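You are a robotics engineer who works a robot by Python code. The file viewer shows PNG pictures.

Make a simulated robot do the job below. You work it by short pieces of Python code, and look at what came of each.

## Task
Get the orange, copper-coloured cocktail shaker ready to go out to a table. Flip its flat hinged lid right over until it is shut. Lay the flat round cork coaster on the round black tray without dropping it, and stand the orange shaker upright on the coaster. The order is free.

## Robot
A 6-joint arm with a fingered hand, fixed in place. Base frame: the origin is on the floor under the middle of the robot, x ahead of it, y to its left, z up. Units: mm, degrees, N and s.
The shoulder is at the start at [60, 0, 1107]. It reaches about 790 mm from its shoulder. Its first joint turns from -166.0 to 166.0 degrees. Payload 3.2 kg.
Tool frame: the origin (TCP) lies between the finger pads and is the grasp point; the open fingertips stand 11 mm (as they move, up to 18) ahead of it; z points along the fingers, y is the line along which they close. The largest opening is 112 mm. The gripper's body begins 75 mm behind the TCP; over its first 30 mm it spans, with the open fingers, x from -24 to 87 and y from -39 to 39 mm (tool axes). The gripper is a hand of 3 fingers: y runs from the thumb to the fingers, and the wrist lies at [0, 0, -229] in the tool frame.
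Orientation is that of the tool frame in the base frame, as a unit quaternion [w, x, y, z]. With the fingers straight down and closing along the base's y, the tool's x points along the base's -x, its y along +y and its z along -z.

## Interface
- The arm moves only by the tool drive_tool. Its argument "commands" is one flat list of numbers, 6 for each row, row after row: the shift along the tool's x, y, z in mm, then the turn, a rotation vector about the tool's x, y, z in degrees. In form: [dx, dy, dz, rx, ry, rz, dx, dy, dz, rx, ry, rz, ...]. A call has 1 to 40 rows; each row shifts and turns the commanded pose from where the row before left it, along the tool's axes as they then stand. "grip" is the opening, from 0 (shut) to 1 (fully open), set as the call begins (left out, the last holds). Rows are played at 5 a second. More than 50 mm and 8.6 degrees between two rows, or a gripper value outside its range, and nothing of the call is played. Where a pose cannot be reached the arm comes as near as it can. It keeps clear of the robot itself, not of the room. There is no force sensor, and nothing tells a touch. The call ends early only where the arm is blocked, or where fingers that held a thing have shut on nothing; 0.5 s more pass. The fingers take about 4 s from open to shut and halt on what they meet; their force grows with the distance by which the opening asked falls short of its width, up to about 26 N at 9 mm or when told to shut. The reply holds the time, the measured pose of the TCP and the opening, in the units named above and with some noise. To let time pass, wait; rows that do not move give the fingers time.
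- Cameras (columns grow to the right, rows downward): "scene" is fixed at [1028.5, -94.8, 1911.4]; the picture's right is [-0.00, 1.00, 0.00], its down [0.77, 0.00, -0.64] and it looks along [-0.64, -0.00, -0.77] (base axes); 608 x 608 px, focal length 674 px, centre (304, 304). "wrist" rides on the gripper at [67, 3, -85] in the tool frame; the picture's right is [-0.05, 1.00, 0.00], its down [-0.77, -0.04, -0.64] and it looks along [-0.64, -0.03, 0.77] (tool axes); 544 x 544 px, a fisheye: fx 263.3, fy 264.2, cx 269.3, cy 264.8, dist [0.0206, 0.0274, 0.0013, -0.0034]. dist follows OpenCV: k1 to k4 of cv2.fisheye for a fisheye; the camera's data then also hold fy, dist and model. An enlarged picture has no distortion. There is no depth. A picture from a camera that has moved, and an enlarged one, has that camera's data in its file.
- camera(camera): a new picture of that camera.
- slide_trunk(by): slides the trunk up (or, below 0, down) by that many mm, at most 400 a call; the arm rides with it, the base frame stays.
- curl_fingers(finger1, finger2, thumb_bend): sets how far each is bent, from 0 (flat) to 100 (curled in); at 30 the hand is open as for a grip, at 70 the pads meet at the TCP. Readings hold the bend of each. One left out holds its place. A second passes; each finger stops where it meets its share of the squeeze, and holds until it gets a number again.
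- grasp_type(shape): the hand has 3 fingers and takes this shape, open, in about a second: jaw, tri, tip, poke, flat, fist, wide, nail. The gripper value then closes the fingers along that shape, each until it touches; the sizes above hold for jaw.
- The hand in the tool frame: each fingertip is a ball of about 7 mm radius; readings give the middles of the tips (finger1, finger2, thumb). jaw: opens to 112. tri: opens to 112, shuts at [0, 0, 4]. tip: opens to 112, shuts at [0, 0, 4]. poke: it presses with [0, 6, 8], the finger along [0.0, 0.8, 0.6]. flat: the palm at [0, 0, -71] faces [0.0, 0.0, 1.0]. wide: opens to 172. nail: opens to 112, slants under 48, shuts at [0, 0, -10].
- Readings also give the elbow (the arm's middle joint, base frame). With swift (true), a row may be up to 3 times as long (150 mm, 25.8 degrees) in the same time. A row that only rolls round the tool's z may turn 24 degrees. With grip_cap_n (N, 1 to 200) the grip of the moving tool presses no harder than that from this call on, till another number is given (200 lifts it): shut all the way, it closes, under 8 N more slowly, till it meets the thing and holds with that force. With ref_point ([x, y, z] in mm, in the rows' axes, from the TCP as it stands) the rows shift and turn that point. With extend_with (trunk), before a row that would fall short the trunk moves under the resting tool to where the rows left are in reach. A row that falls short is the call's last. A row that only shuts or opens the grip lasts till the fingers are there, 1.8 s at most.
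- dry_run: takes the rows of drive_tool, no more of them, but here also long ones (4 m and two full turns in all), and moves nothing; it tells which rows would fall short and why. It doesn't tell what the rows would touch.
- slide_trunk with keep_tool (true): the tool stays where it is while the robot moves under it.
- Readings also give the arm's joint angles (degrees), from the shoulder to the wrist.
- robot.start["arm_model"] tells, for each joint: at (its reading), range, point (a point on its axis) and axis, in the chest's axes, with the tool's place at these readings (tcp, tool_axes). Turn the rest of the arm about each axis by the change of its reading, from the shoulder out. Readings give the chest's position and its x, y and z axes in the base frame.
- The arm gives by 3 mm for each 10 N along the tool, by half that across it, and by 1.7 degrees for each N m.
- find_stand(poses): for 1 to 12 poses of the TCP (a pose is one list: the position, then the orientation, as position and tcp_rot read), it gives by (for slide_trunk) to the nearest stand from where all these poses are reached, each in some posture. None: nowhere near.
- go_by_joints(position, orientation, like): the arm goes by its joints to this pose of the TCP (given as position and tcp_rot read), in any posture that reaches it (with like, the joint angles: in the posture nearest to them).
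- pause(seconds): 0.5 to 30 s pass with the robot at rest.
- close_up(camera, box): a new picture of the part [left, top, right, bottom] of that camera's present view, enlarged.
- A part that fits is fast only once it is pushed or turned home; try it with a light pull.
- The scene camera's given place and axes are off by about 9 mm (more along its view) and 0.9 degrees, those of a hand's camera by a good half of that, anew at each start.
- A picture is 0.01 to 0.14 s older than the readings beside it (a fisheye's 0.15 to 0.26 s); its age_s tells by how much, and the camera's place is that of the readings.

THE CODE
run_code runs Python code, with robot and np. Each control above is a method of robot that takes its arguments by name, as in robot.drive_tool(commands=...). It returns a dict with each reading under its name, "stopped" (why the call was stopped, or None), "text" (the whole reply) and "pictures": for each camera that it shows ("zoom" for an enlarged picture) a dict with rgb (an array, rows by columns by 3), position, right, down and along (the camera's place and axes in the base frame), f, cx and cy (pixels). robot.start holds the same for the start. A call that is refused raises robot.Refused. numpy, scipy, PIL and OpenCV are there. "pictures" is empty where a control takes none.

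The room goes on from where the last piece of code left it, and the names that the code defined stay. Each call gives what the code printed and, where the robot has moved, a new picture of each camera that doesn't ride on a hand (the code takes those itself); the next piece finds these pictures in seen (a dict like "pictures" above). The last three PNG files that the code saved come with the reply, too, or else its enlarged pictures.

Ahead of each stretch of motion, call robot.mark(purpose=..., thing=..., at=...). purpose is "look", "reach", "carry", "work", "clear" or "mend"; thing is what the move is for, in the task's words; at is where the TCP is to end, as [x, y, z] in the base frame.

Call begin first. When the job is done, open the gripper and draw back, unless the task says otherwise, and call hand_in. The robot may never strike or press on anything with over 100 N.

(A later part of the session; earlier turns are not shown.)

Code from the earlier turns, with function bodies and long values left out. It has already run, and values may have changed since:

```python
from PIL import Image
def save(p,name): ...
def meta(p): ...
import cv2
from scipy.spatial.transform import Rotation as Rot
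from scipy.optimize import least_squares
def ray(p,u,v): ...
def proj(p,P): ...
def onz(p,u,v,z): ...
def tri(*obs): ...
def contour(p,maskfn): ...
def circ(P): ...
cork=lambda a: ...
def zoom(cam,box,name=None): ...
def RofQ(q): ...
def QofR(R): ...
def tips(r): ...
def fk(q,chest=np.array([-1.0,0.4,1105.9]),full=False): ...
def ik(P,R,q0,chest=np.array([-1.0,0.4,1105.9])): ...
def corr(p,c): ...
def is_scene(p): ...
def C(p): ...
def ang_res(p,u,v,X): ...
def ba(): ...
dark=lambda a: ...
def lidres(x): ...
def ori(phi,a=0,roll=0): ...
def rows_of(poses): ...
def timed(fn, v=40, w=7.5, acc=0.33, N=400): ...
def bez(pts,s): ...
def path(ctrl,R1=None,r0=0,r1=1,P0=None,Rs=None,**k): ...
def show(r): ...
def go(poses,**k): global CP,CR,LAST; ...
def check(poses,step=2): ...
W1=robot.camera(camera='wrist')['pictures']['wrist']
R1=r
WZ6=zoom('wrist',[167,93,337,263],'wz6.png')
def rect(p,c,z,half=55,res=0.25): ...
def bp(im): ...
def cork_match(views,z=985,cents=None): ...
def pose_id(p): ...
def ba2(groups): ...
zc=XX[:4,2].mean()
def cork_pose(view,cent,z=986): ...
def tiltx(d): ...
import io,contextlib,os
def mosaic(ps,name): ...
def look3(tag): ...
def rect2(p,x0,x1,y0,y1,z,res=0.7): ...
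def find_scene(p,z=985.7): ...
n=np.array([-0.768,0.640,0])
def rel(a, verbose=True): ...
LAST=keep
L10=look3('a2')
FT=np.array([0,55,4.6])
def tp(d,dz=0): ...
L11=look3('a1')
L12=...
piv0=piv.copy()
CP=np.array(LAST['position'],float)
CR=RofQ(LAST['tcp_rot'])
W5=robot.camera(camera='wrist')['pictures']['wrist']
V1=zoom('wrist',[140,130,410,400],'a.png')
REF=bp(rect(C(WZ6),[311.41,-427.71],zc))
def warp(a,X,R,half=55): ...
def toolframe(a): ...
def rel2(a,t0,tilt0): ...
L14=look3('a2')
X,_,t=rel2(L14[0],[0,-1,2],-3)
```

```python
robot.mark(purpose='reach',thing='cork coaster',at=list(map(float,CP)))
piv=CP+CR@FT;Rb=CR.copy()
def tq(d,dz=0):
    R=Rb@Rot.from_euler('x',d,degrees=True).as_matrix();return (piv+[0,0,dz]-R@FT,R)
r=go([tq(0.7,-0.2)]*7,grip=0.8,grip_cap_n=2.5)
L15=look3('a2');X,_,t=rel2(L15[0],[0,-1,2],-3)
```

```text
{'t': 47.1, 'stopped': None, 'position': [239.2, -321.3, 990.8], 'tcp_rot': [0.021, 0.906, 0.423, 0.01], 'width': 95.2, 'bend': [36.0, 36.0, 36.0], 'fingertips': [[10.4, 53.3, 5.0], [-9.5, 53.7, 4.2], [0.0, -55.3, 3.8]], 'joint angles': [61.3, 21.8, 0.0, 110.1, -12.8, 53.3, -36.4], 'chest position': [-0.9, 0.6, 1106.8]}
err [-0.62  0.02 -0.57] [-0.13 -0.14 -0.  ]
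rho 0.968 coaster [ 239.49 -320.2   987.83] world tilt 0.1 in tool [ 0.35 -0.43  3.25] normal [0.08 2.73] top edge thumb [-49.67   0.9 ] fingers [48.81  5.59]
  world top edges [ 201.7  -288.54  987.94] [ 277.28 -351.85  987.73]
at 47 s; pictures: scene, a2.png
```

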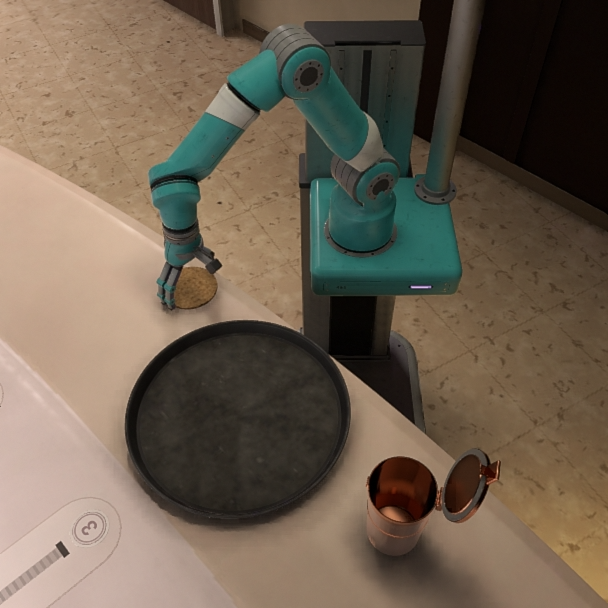

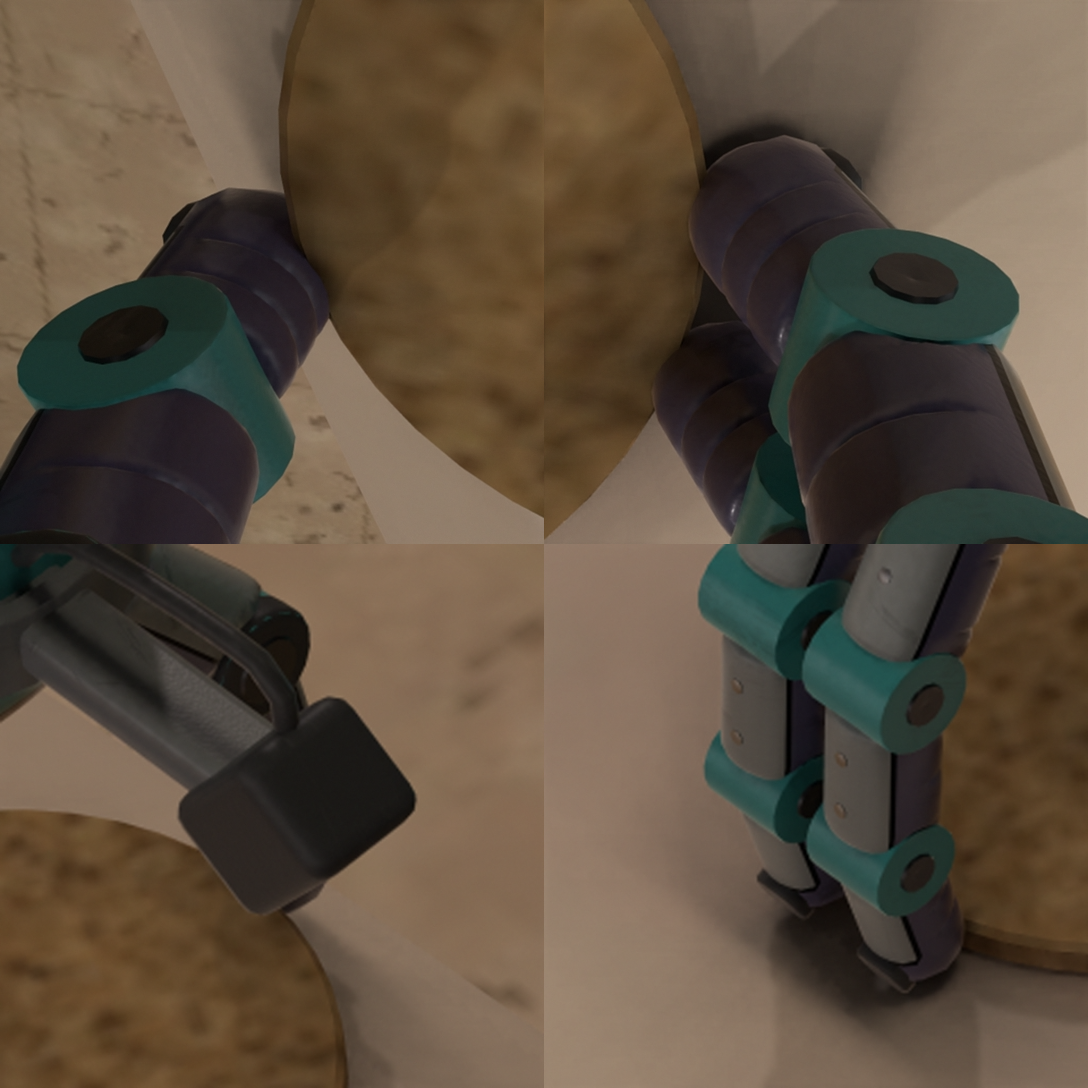

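```python
r=go([tq(1.1,-1.7),tq(1.5,-3.0)])
L16=look3('a1');X,_,t=rel2(L16[0],[0,-1,2],-2)
robot.mark(purpose='carry',thing='cork coaster',at=[507,-213,998])
P=CP.copy()
r=go([(P+[0,0,d],CR) for d in (1.5,4,6)])
L17=look3('a2');X,_,t=rel2(L17[0],[0,-1,2],-2)
```

```text
{'t': 47.6, 'stopped': None, 'position': [240.8, -321.7, 991.0], 'tcp_rot': [0.016, 0.906, 0.423, 0.008], 'width': 95.1, 'bend': [36.0, 36.0, 36.0], 'fingertips': [[10.1, 53.7, 5.1], [-9.5, 53.7, 4.2], [0.0, -55.3, 3.8]], 'joint angles': [61.2, 22.2, 0.0, 109.6, -13.1, 53.9, -36.4], 'chest position': [-0.9, 0.7, 1106.9]}
err [ 0.96 -0.36  1.66] [-0.22 -0.3  -0.  ]
rho 0.967 coaster [ 239.67 -319.66  987.8 ] world tilt 0.6 in tool [ 0.37 -0.46  3.07] normal [0.07 2.65] top edge thumb [-49.71   0.8 ] fingers [48.79  5.35]
  world top edges [ 201.85 -288.03  988.3 ] [ 277.48 -351.3   987.3 ]
{'t': 48.5, 'stopped': None, 'position': [238.7, -320.2, 995.2], 'tcp_rot': [0.016, 0.906, 0.424, 0.009], 'width': 94.5, 'bend': [37.0, 37.0, 36.0], 'fingertips': [[10.6, 53.3, 5.2], [-10.3, 52.2, 3.7], [0.3, -53.6, 3.8]], 'joint angles': [61.2, 21.7, 0.0, 109.3, -13.5, 55.0, -36.6], 'chest position': [-0.9, 0.6, 1106.8]}
err [-1.14  1.14 -0.14] [-0.17 -0.4   0.11]
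rho 0.966 coaster [ 240.68 -318.63  989.97] world tilt 1.5 in tool [0.21 0.11 3.88] normal [0.14 3.46] top edge thumb [-49.1   0.9] fingers [49.32  6.86]
  world top edges [ 202.88 -287.01  991.24] [ 278.48 -350.25  988.7 ]
at 49 s; pictures: scene, a1.png, a2.png
```

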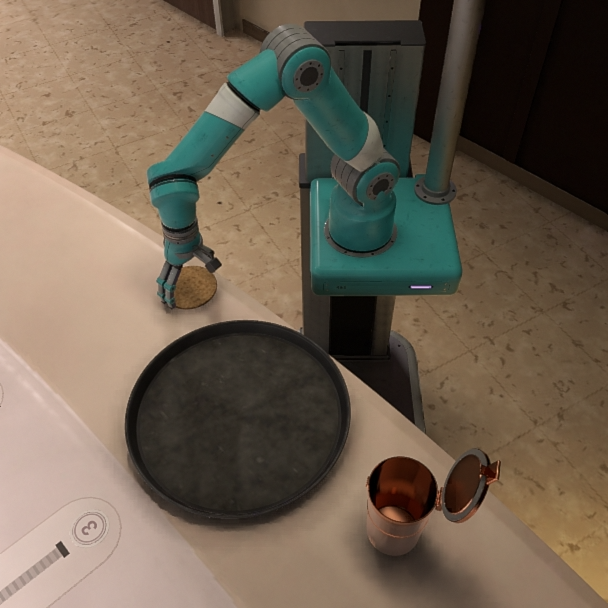

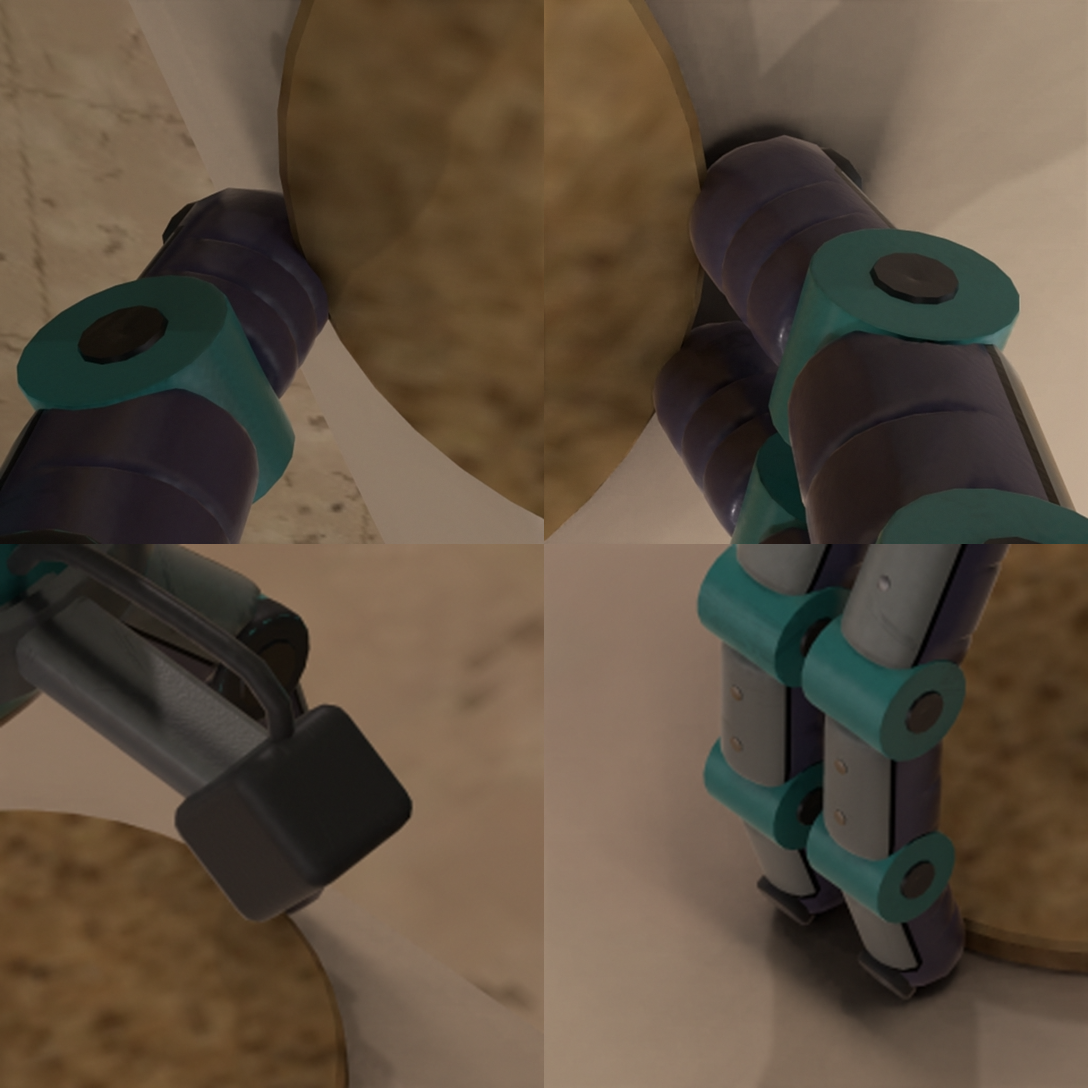

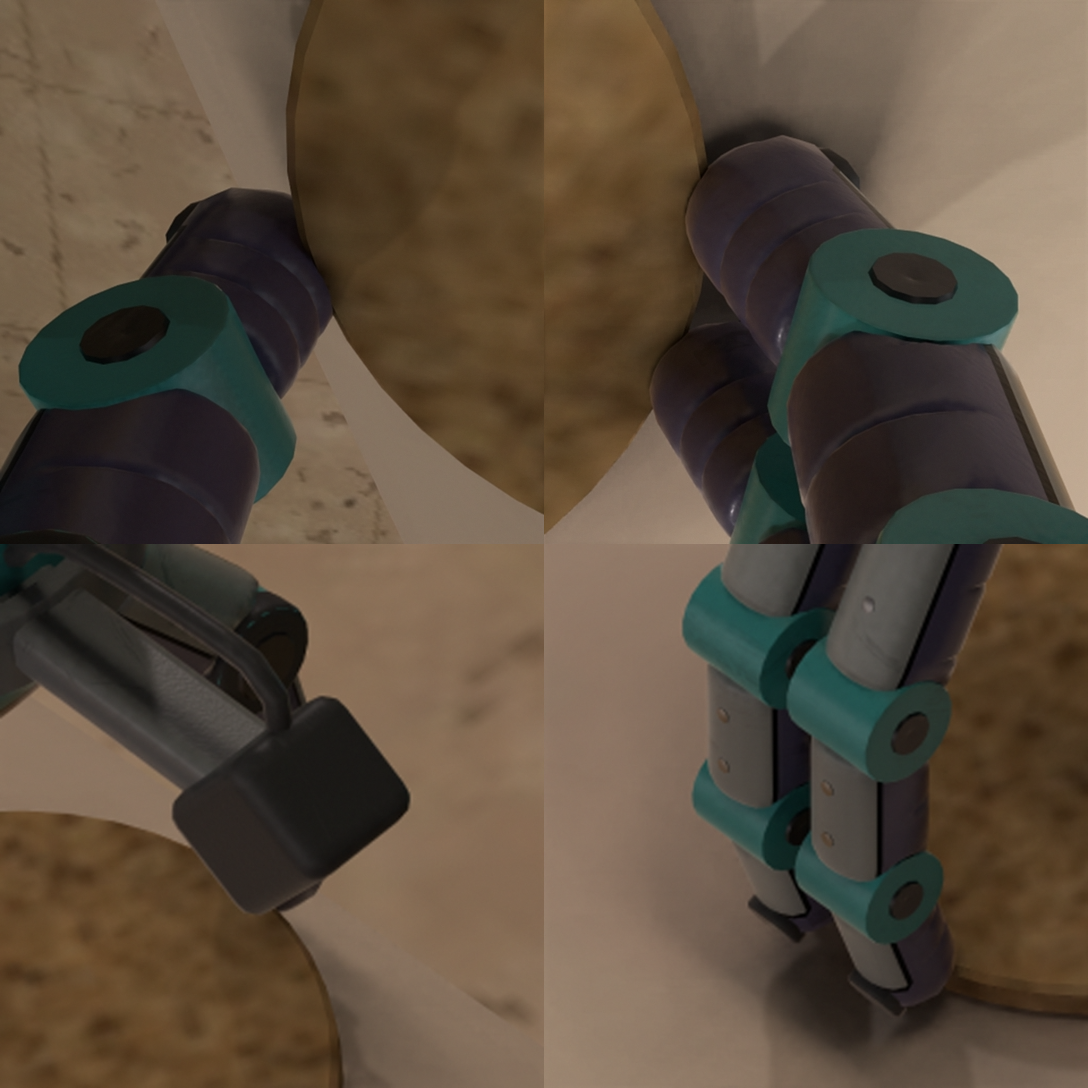

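```python
def scene_offset(Ls,t0,tl):
    with contextlib.redirect_stdout(io.StringIO()):
        X,R,t=rel2(Ls[0],t0,tl)
    p=Ls[4];g=np.arange(-55,55,.25);GX,GY=np.meshgrid(g,g)
    im=np.asarray(p['rgb']).astype(np.uint8).copy()
    im=np.clip(im.astype(float)*1.6,0,255).astype(np.uint8)
    th=np.linspace(0,2*np.pi,240)
    for u,v in proj(C(p),R.apply(np.c_[48.3*np.cos(th),48.3*np.sin(th),0*th])+X-[0,0,1.5]): cv2.circle(im,(int(round(u)),int(round(v))),1,(0,255,0),-1)
    return im[250:560,330:608]
ims=[scene_offset(L,t0,tl) for L,t0,tl in ((L10,[1,6,4.5],0),(L11,[0,-1,5.5],2),(L12,[0,-1,4.5],2),(L15,[0,0,3],-3),(L16,[0,0,3],-3),(L17,[0,0,4],-3))]
Image.fromarray(cv2.resize(np.vstack([np.hstack(ims[:3]),np.hstack(ims[3:])]),None,fx=1.5,fy=1.5)).save('a.png')
L18=look3('a2');X,_,t=rel2(L18[0],[0,-1,2],-2);print([p['age_s'] for p in L18])
```

```text
rho 0.966 coaster [ 240.68 -318.63  989.96] world tilt 1.5 in tool [0.2  0.11 3.88] normal [0.14 3.46] top edge thumb [-49.1    0.91] fingers [49.32  6.86]
  world top edges [ 202.88 -287.02  991.24] [ 278.48 -350.25  988.69]
[0.219, 0.219, 0.219, 0.056, 0.056]
at 49 s; pictures: a.png, a2.png
```

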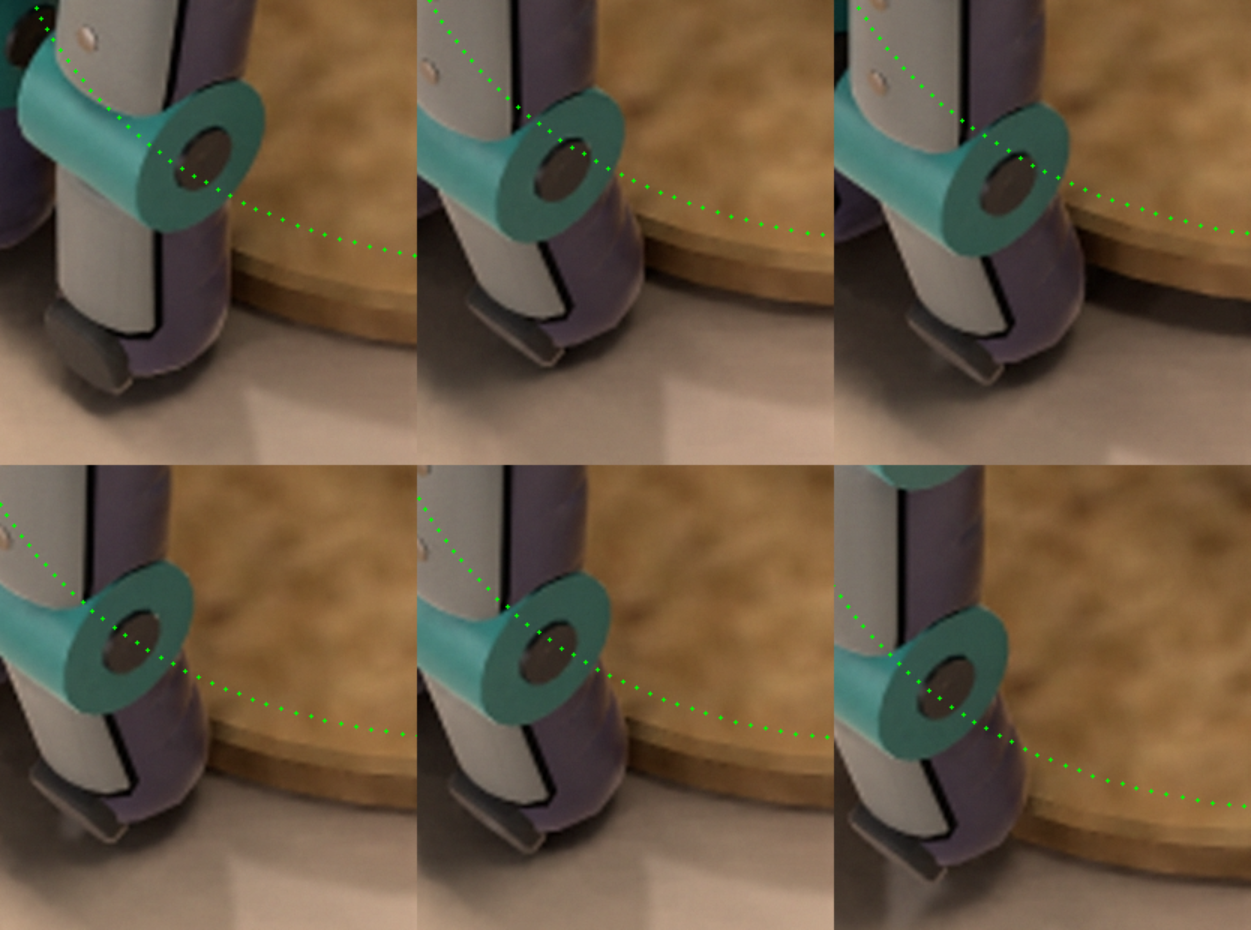

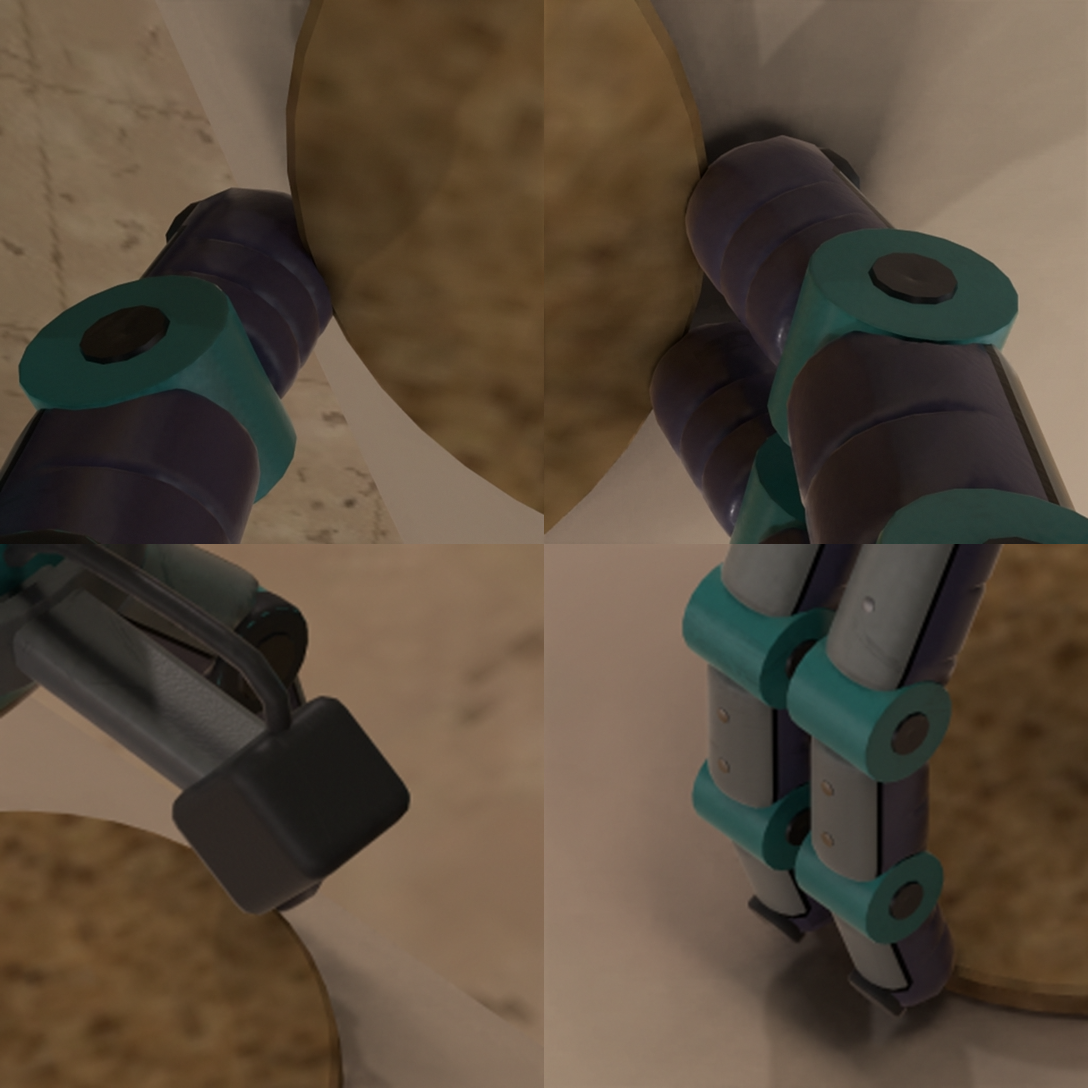

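```python
robot.mark(purpose='mend',thing='cork coaster',at=[231,-314,994])
ps=[]
for s,d,dz in ((12,-1.5,2.0),(11,-0.9,0.6),(7.5,-0.1,0.2),(3,0.4,0),(0,0.6,0)):
    piv=piv0-n*s;ps.append(tp(d,dz))
r=go(ps,grip=0.92)
r=go([(CP,CR)]*6,grip=0.8,grip_cap_n=3)
L19=look3('a2');X,_,t=rel2(L19[0],[0,-1,5],1.5);print(X@n)
```

```text
{'t': 50.0, 'stopped': None, 'position': [230.7, -313.8, 994.7], 'tcp_rot': [-0.001, 0.906, 0.423, -0.002], 'width': 101.4, 'bend': [33.0, 33.0, 34.0], 'fingertips': [[9.4, 58.3, 4.3], [-10.4, 58.3, 3.4], [-0.3, -58.0, 3.8]], 'joint angles': [61.3, 21.4, 0.0, 110.1, -15.5, 56.7, -36.3], 'chest position': [-0.9, 0.6, 1106.8]}
err [-0.06  0.08  0.92] [-0.38 -0.2  -0.14]
{'t': 51.5, 'stopped': None, 'position': [231.1, -313.9, 995.2], 'tcp_rot': [-0.002, 0.906, 0.423, -0.002], 'width': 96.2, 'bend': [36.0, 36.0, 36.0], 'fingertips': [[9.9, 54.0, 4.8], [-9.7, 54.8, 4.2], [-0.9, -54.8, 3.8]], 'joint angles': [61.3, 21.5, 0.0, 110.0, -15.6, 57.0, -36.3], 'chest position': [-0.9, 0.6, 1106.8]}
err [ 0.34 -0.02  1.42] [-0.27 -0.16 -0.14]
rho 0.969 coaster [ 229.16 -312.03  988.24] world tilt 0.3 in tool [ 1.02 -1.24  5.21] normal [-0.13 -0.66] top edge thumb [-50.54   5.78] fingers [48.06  4.64]
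  world top edges [ 191.36 -280.39  987.98] [ 266.95 -343.68  988.5 ]
-375.69247765834785
at 52 s; pictures: scene, a2.png
```

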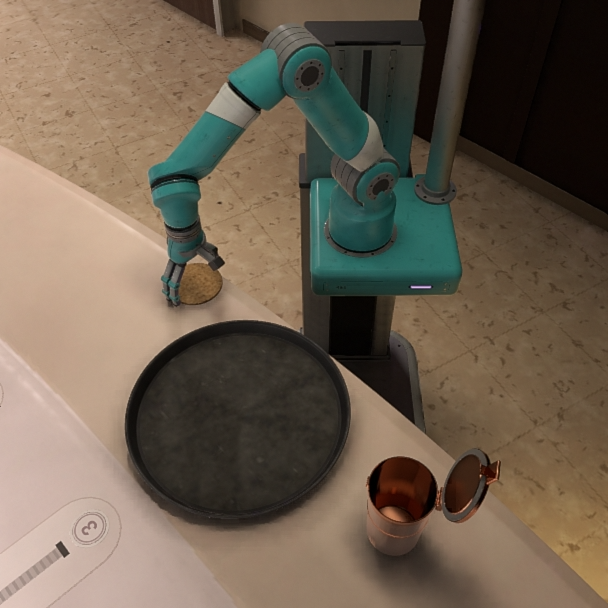

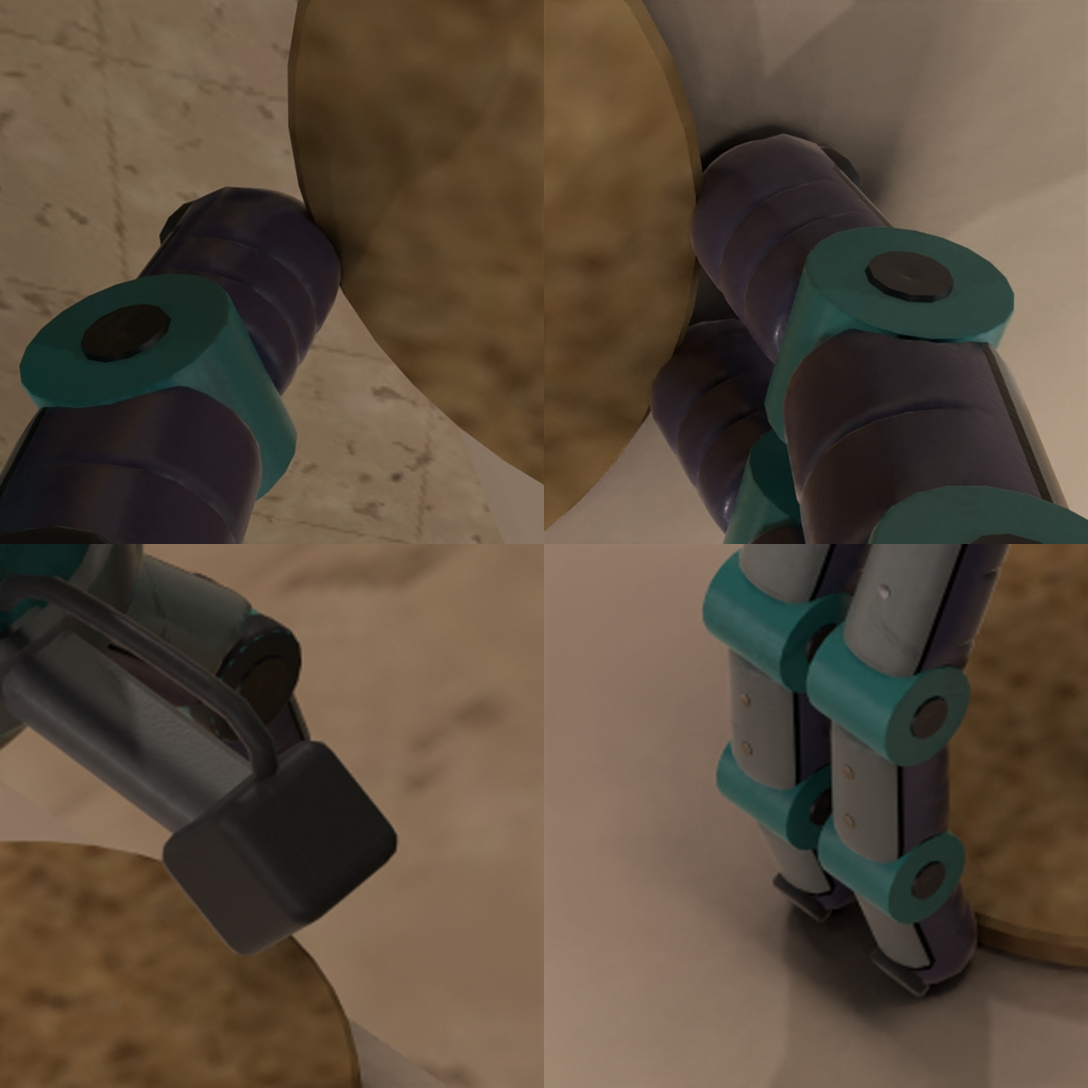

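```python
r=go([tp(-0.1),tp(-0.7)])
L20=look3('a2');X,_,t=rel2(L20[0],[0,-1,5],1.5);print(X@n)
def cmp(Ls):
    Image.fromarray(cv2.resize(np.hstack([np.clip(np.asarray(L[4]['rgb'])*1.6,0,255).astype(np.uint8)[250:560,330:608] for L in Ls]),None,fx=1.5,fy=1.5)).save('a.png')
cmp([L19,L20,L12])
```

```text
{'t': 52.2, 'stopped': None, 'position': [231.0, -313.7, 994.8], 'tcp_rot': [0.005, 0.906, 0.424, 0.001], 'width': 96.3, 'bend': [36.0, 36.0, 35.0], 'fingertips': [[9.9, 54.0, 4.8], [-9.7, 54.8, 4.2], [0.3, -55.8, 4.3]], 'joint angles': [61.5, 21.0, 0.0, 110.8, -14.6, 55.5, -36.5], 'chest position': [-0.9, 0.9, 1106.9]}
err [0.32 0.11 2.27] [-0.02  0.19 -0.04]
rho 0.968 coaster [ 230.11 -311.11  987.89] world tilt 1.1 in tool [ 1.03 -1.2   4.81] normal [ 0.12 -0.41] top edge thumb [-50.5    5.17] fingers [48.1   4.46]
  world top edges [ 192.29 -279.51  987.01] [ 267.94 -342.7   988.78]
-375.8363604854229
at 52 s; pictures: scene, a2.png, a.png
```

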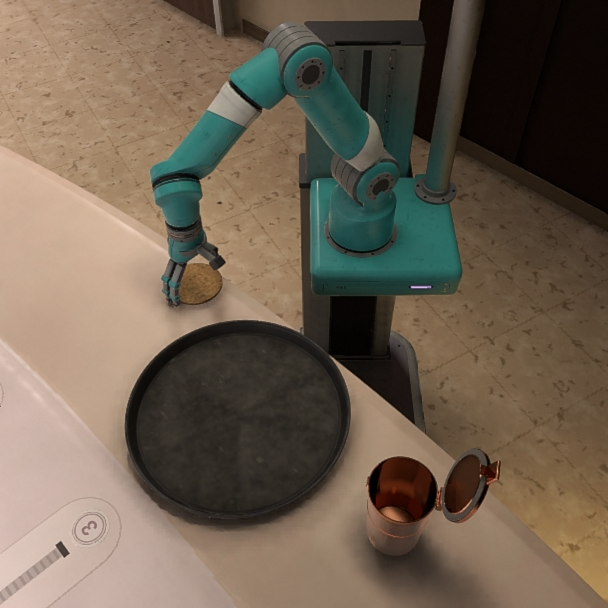

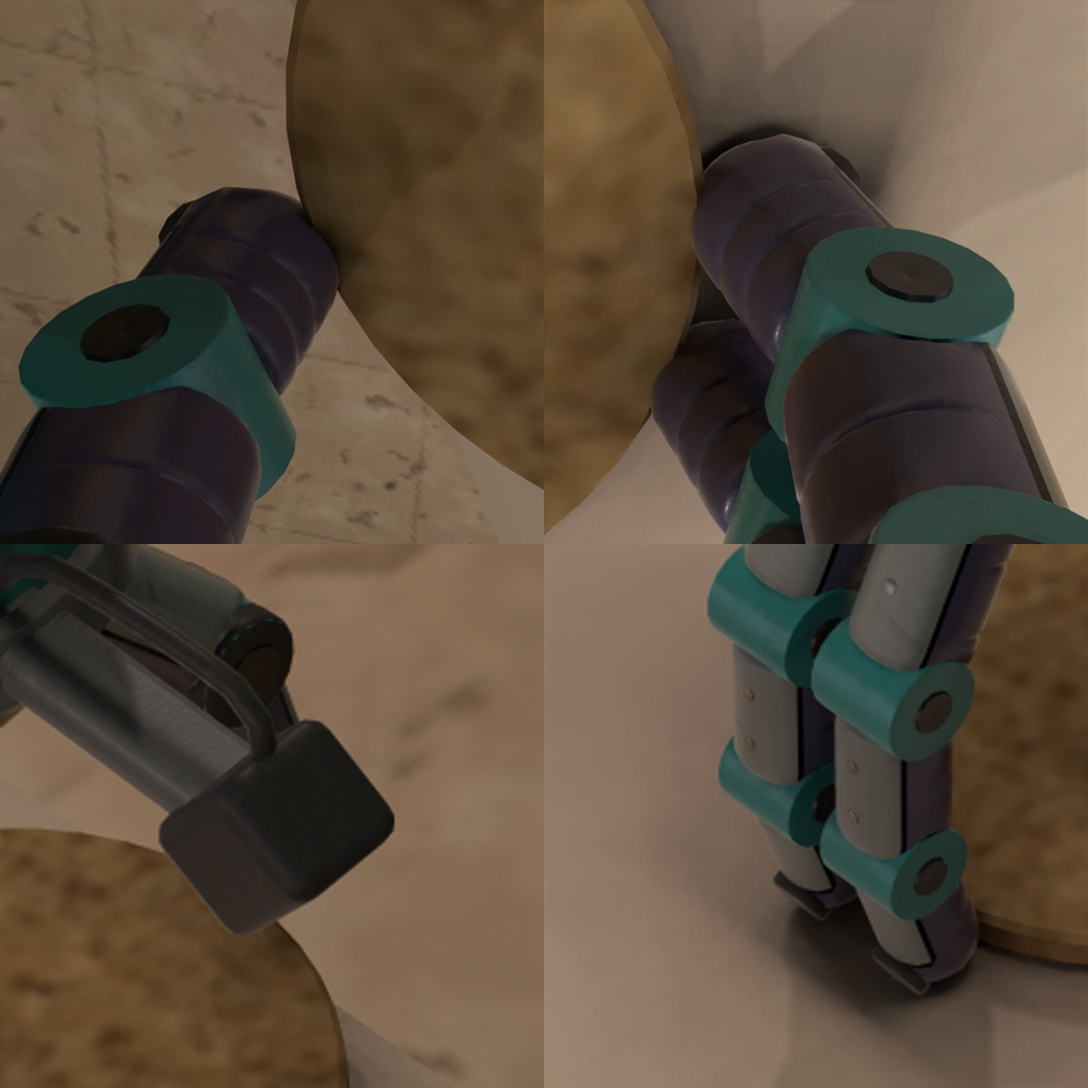

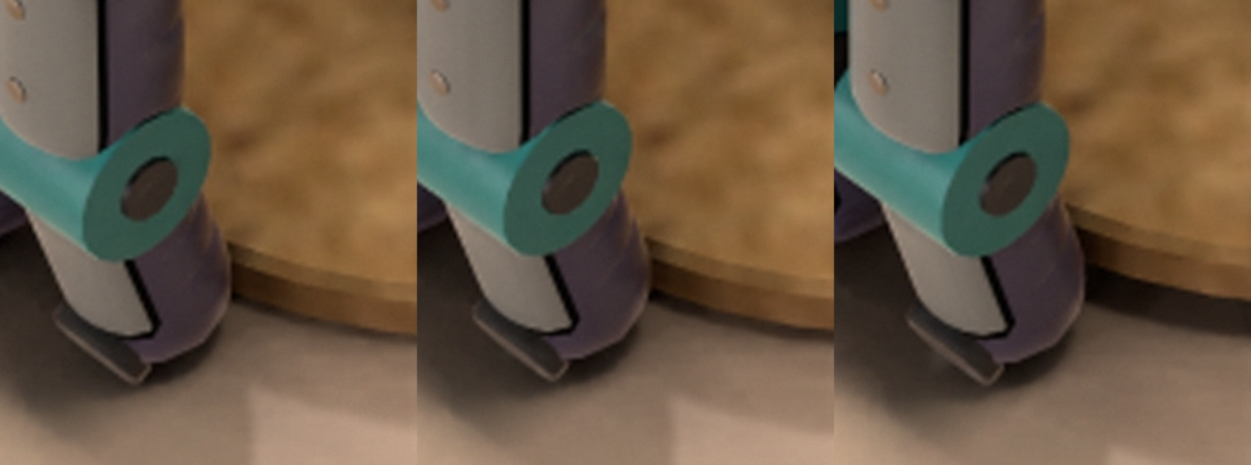

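```python
piv=piv0+n*4
r=go([tp(-1.1,-0.2)])
L21=look3('a2');X,_,t=rel2(L21[0],[0,-1,5],1.5);print(X@n)
cmp([L20,L21,L12])
```

```text
{'t': 52.7, 'stopped': None, 'position': [228.5, -311.6, 990.7], 'tcp_rot': [0.01, 0.906, 0.423, 0.004], 'width': 96.3, 'bend': [36.0, 36.0, 35.0], 'fingertips': [[9.9, 54.0, 4.8], [-9.7, 54.8, 4.2], [0.3, -55.8, 4.3]], 'joint angles': [61.8, 20.2, 0.0, 112.6, -13.7, 53.6, -36.5], 'chest position': [-1.0, 0.7, 1106.8]}
err [ 0.91 -0.37 -1.24] [-0.14 -0.06 -0.15]
rho 0.969 coaster [ 227.33 -309.42  986.93] world tilt 0.3 in tool [ 0.67 -0.74  3.68] normal [-0.01  0.98] top edge thumb [-50.03   2.84] fingers [48.56  4.52]
  world top edges [ 189.49 -277.83  986.7 ] [ 265.18 -341.02  987.15]
-372.621898919838
at 53 s; pictures: scene, a2.png, a.png
```

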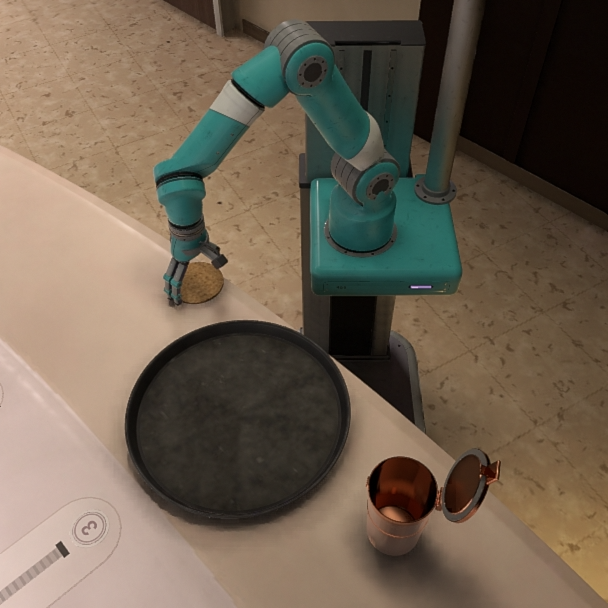

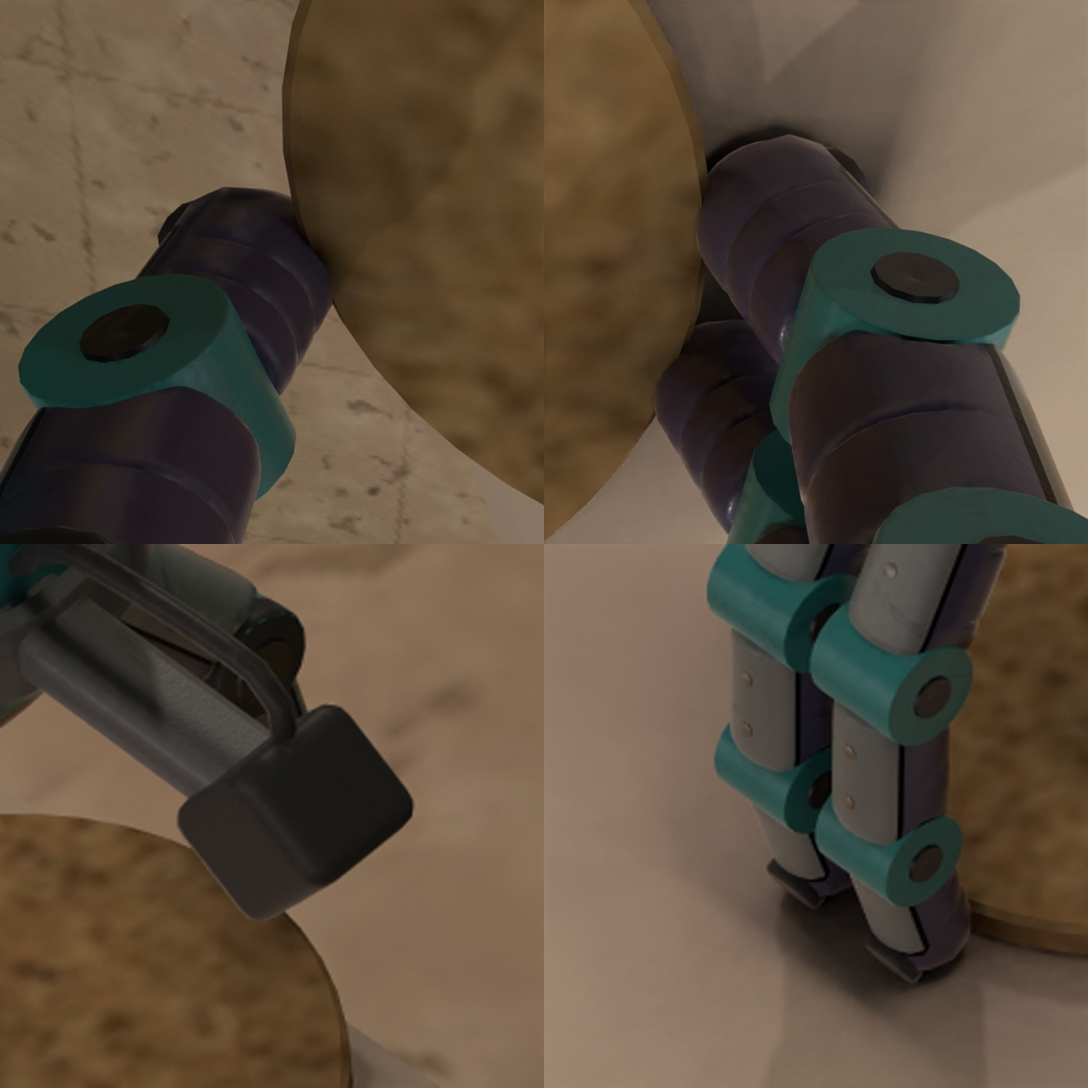

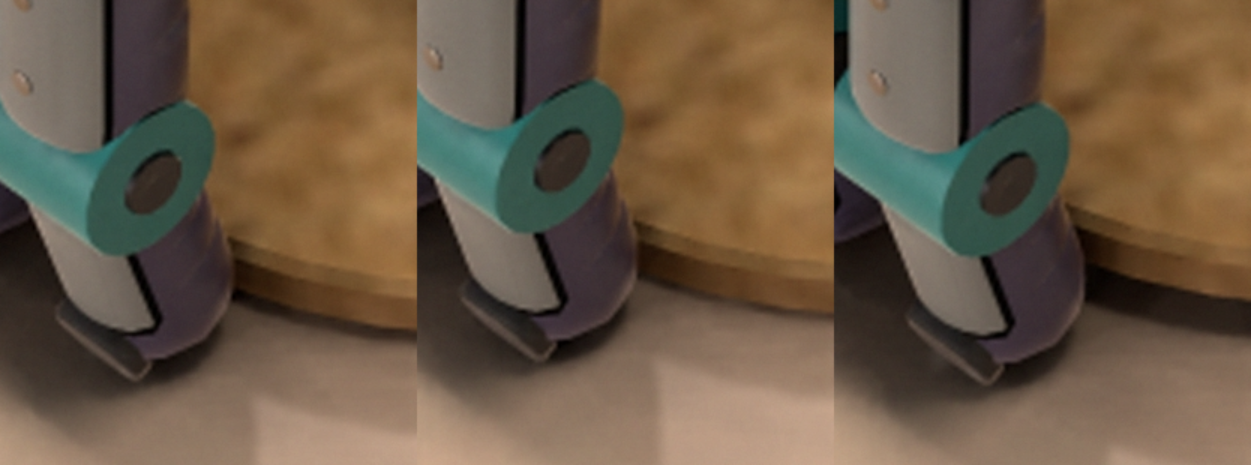

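```python
robot.mark(purpose='carry',thing='cork coaster',at=[507,-213,998])
P=CP.copy();d=np.array([0.99,0.1,0])
r=go([(P+d*s+[0,0,z],CR) for s,z in ((0,1),(1,3),(4,5),(10,6),(18,6.5),(26,7),(30,7))])
L22=look3('a2');X,_,t=rel2(L22[0],[0,-1,4],-1);print(X@n)
cmp([L20,L21,L22])
```

```text
{'t': 54.6, 'stopped': None, 'position': [257.5, -308.3, 998.0], 'tcp_rot': [0.01, 0.906, 0.424, 0.003], 'width': 96.3, 'bend': [36.0, 36.0, 35.0], 'fingertips': [[9.9, 54.0, 4.8], [-9.7, 54.8, 4.2], [0.3, -55.8, 4.3]], 'joint angles': [57.5, 21.5, 0.0, 108.8, -14.8, 56.7, -32.9], 'chest position': [-0.9, 0.7, 1106.8]}
err [ 0.21 -0.07 -0.94] [-0.19  0.05 -0.04]
rho 0.969 coaster [ 256.66 -306.75  993.07] world tilt 0.4 in tool [ 0.56 -0.89  4.17] normal [-0.42  1.06] top edge thumb [-50.18   3.25] fingers [48.4   5.08]
  world top edges [ 218.83 -275.13  992.87] [ 294.48 -338.37  993.26]
-393.4334804198092
at 55 s; pictures: scene, a2.png, a.png
```

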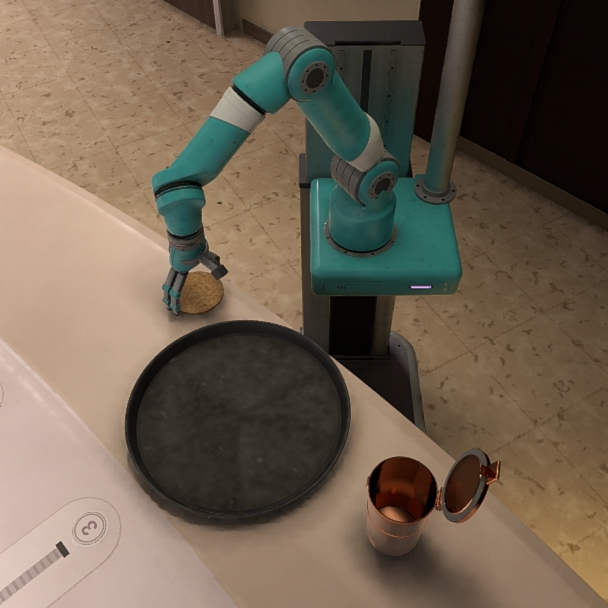

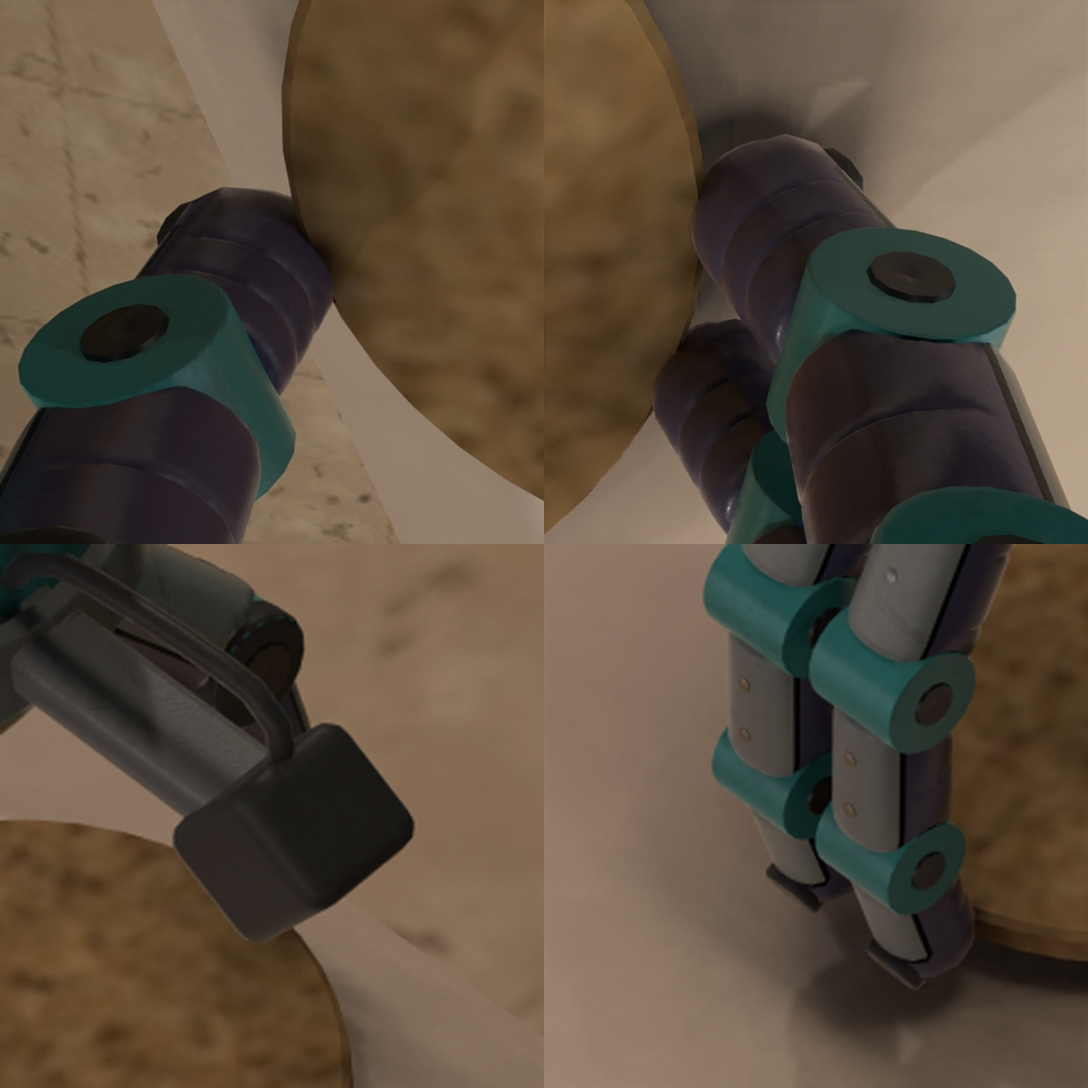

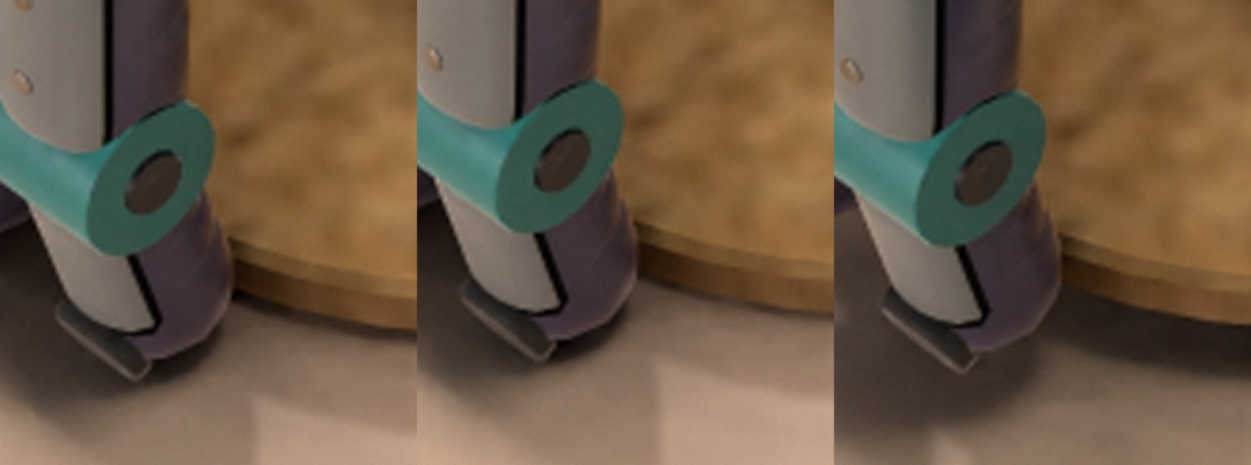

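```python
r=robot.pause(seconds=0.8);LAST=r;show(r)
L23=look3('a2');X,_,t=rel2(L23[0],[0,-1,4],-1)
cmp([L21,L22,L23])
```

```text
{'t': 55.4, 'stopped': None, 'position': [257.5, -308.5, 998.0], 'tcp_rot': [0.011, 0.906, 0.423, 0.004], 'width': 96.3, 'bend': [36.0, 36.0, 35.0], 'fingertips': [[9.9, 54.0, 4.8], [-9.7, 54.8, 4.2], [0.3, -55.8, 4.3]], 'joint angles': [57.5, 21.4, 0.0, 108.8, -14.7, 56.6, -32.9], 'chest position': [-0.8, 0.6, 1106.8]}
err [ 0.21 -0.27 -0.94] [-0.24 -0.11 -0.15]
rho 0.969 coaster [ 256.71 -306.86  993.06] world tilt 0.4 in tool [ 0.57 -0.89  4.16] normal [-0.42  1.06] top edge thumb [-50.18   3.25] fingers [48.4   5.08]
  world top edges [ 218.89 -275.24  992.84] [ 294.53 -338.48  993.27]
at 55 s; pictures: scene, a2.png, a.png
```

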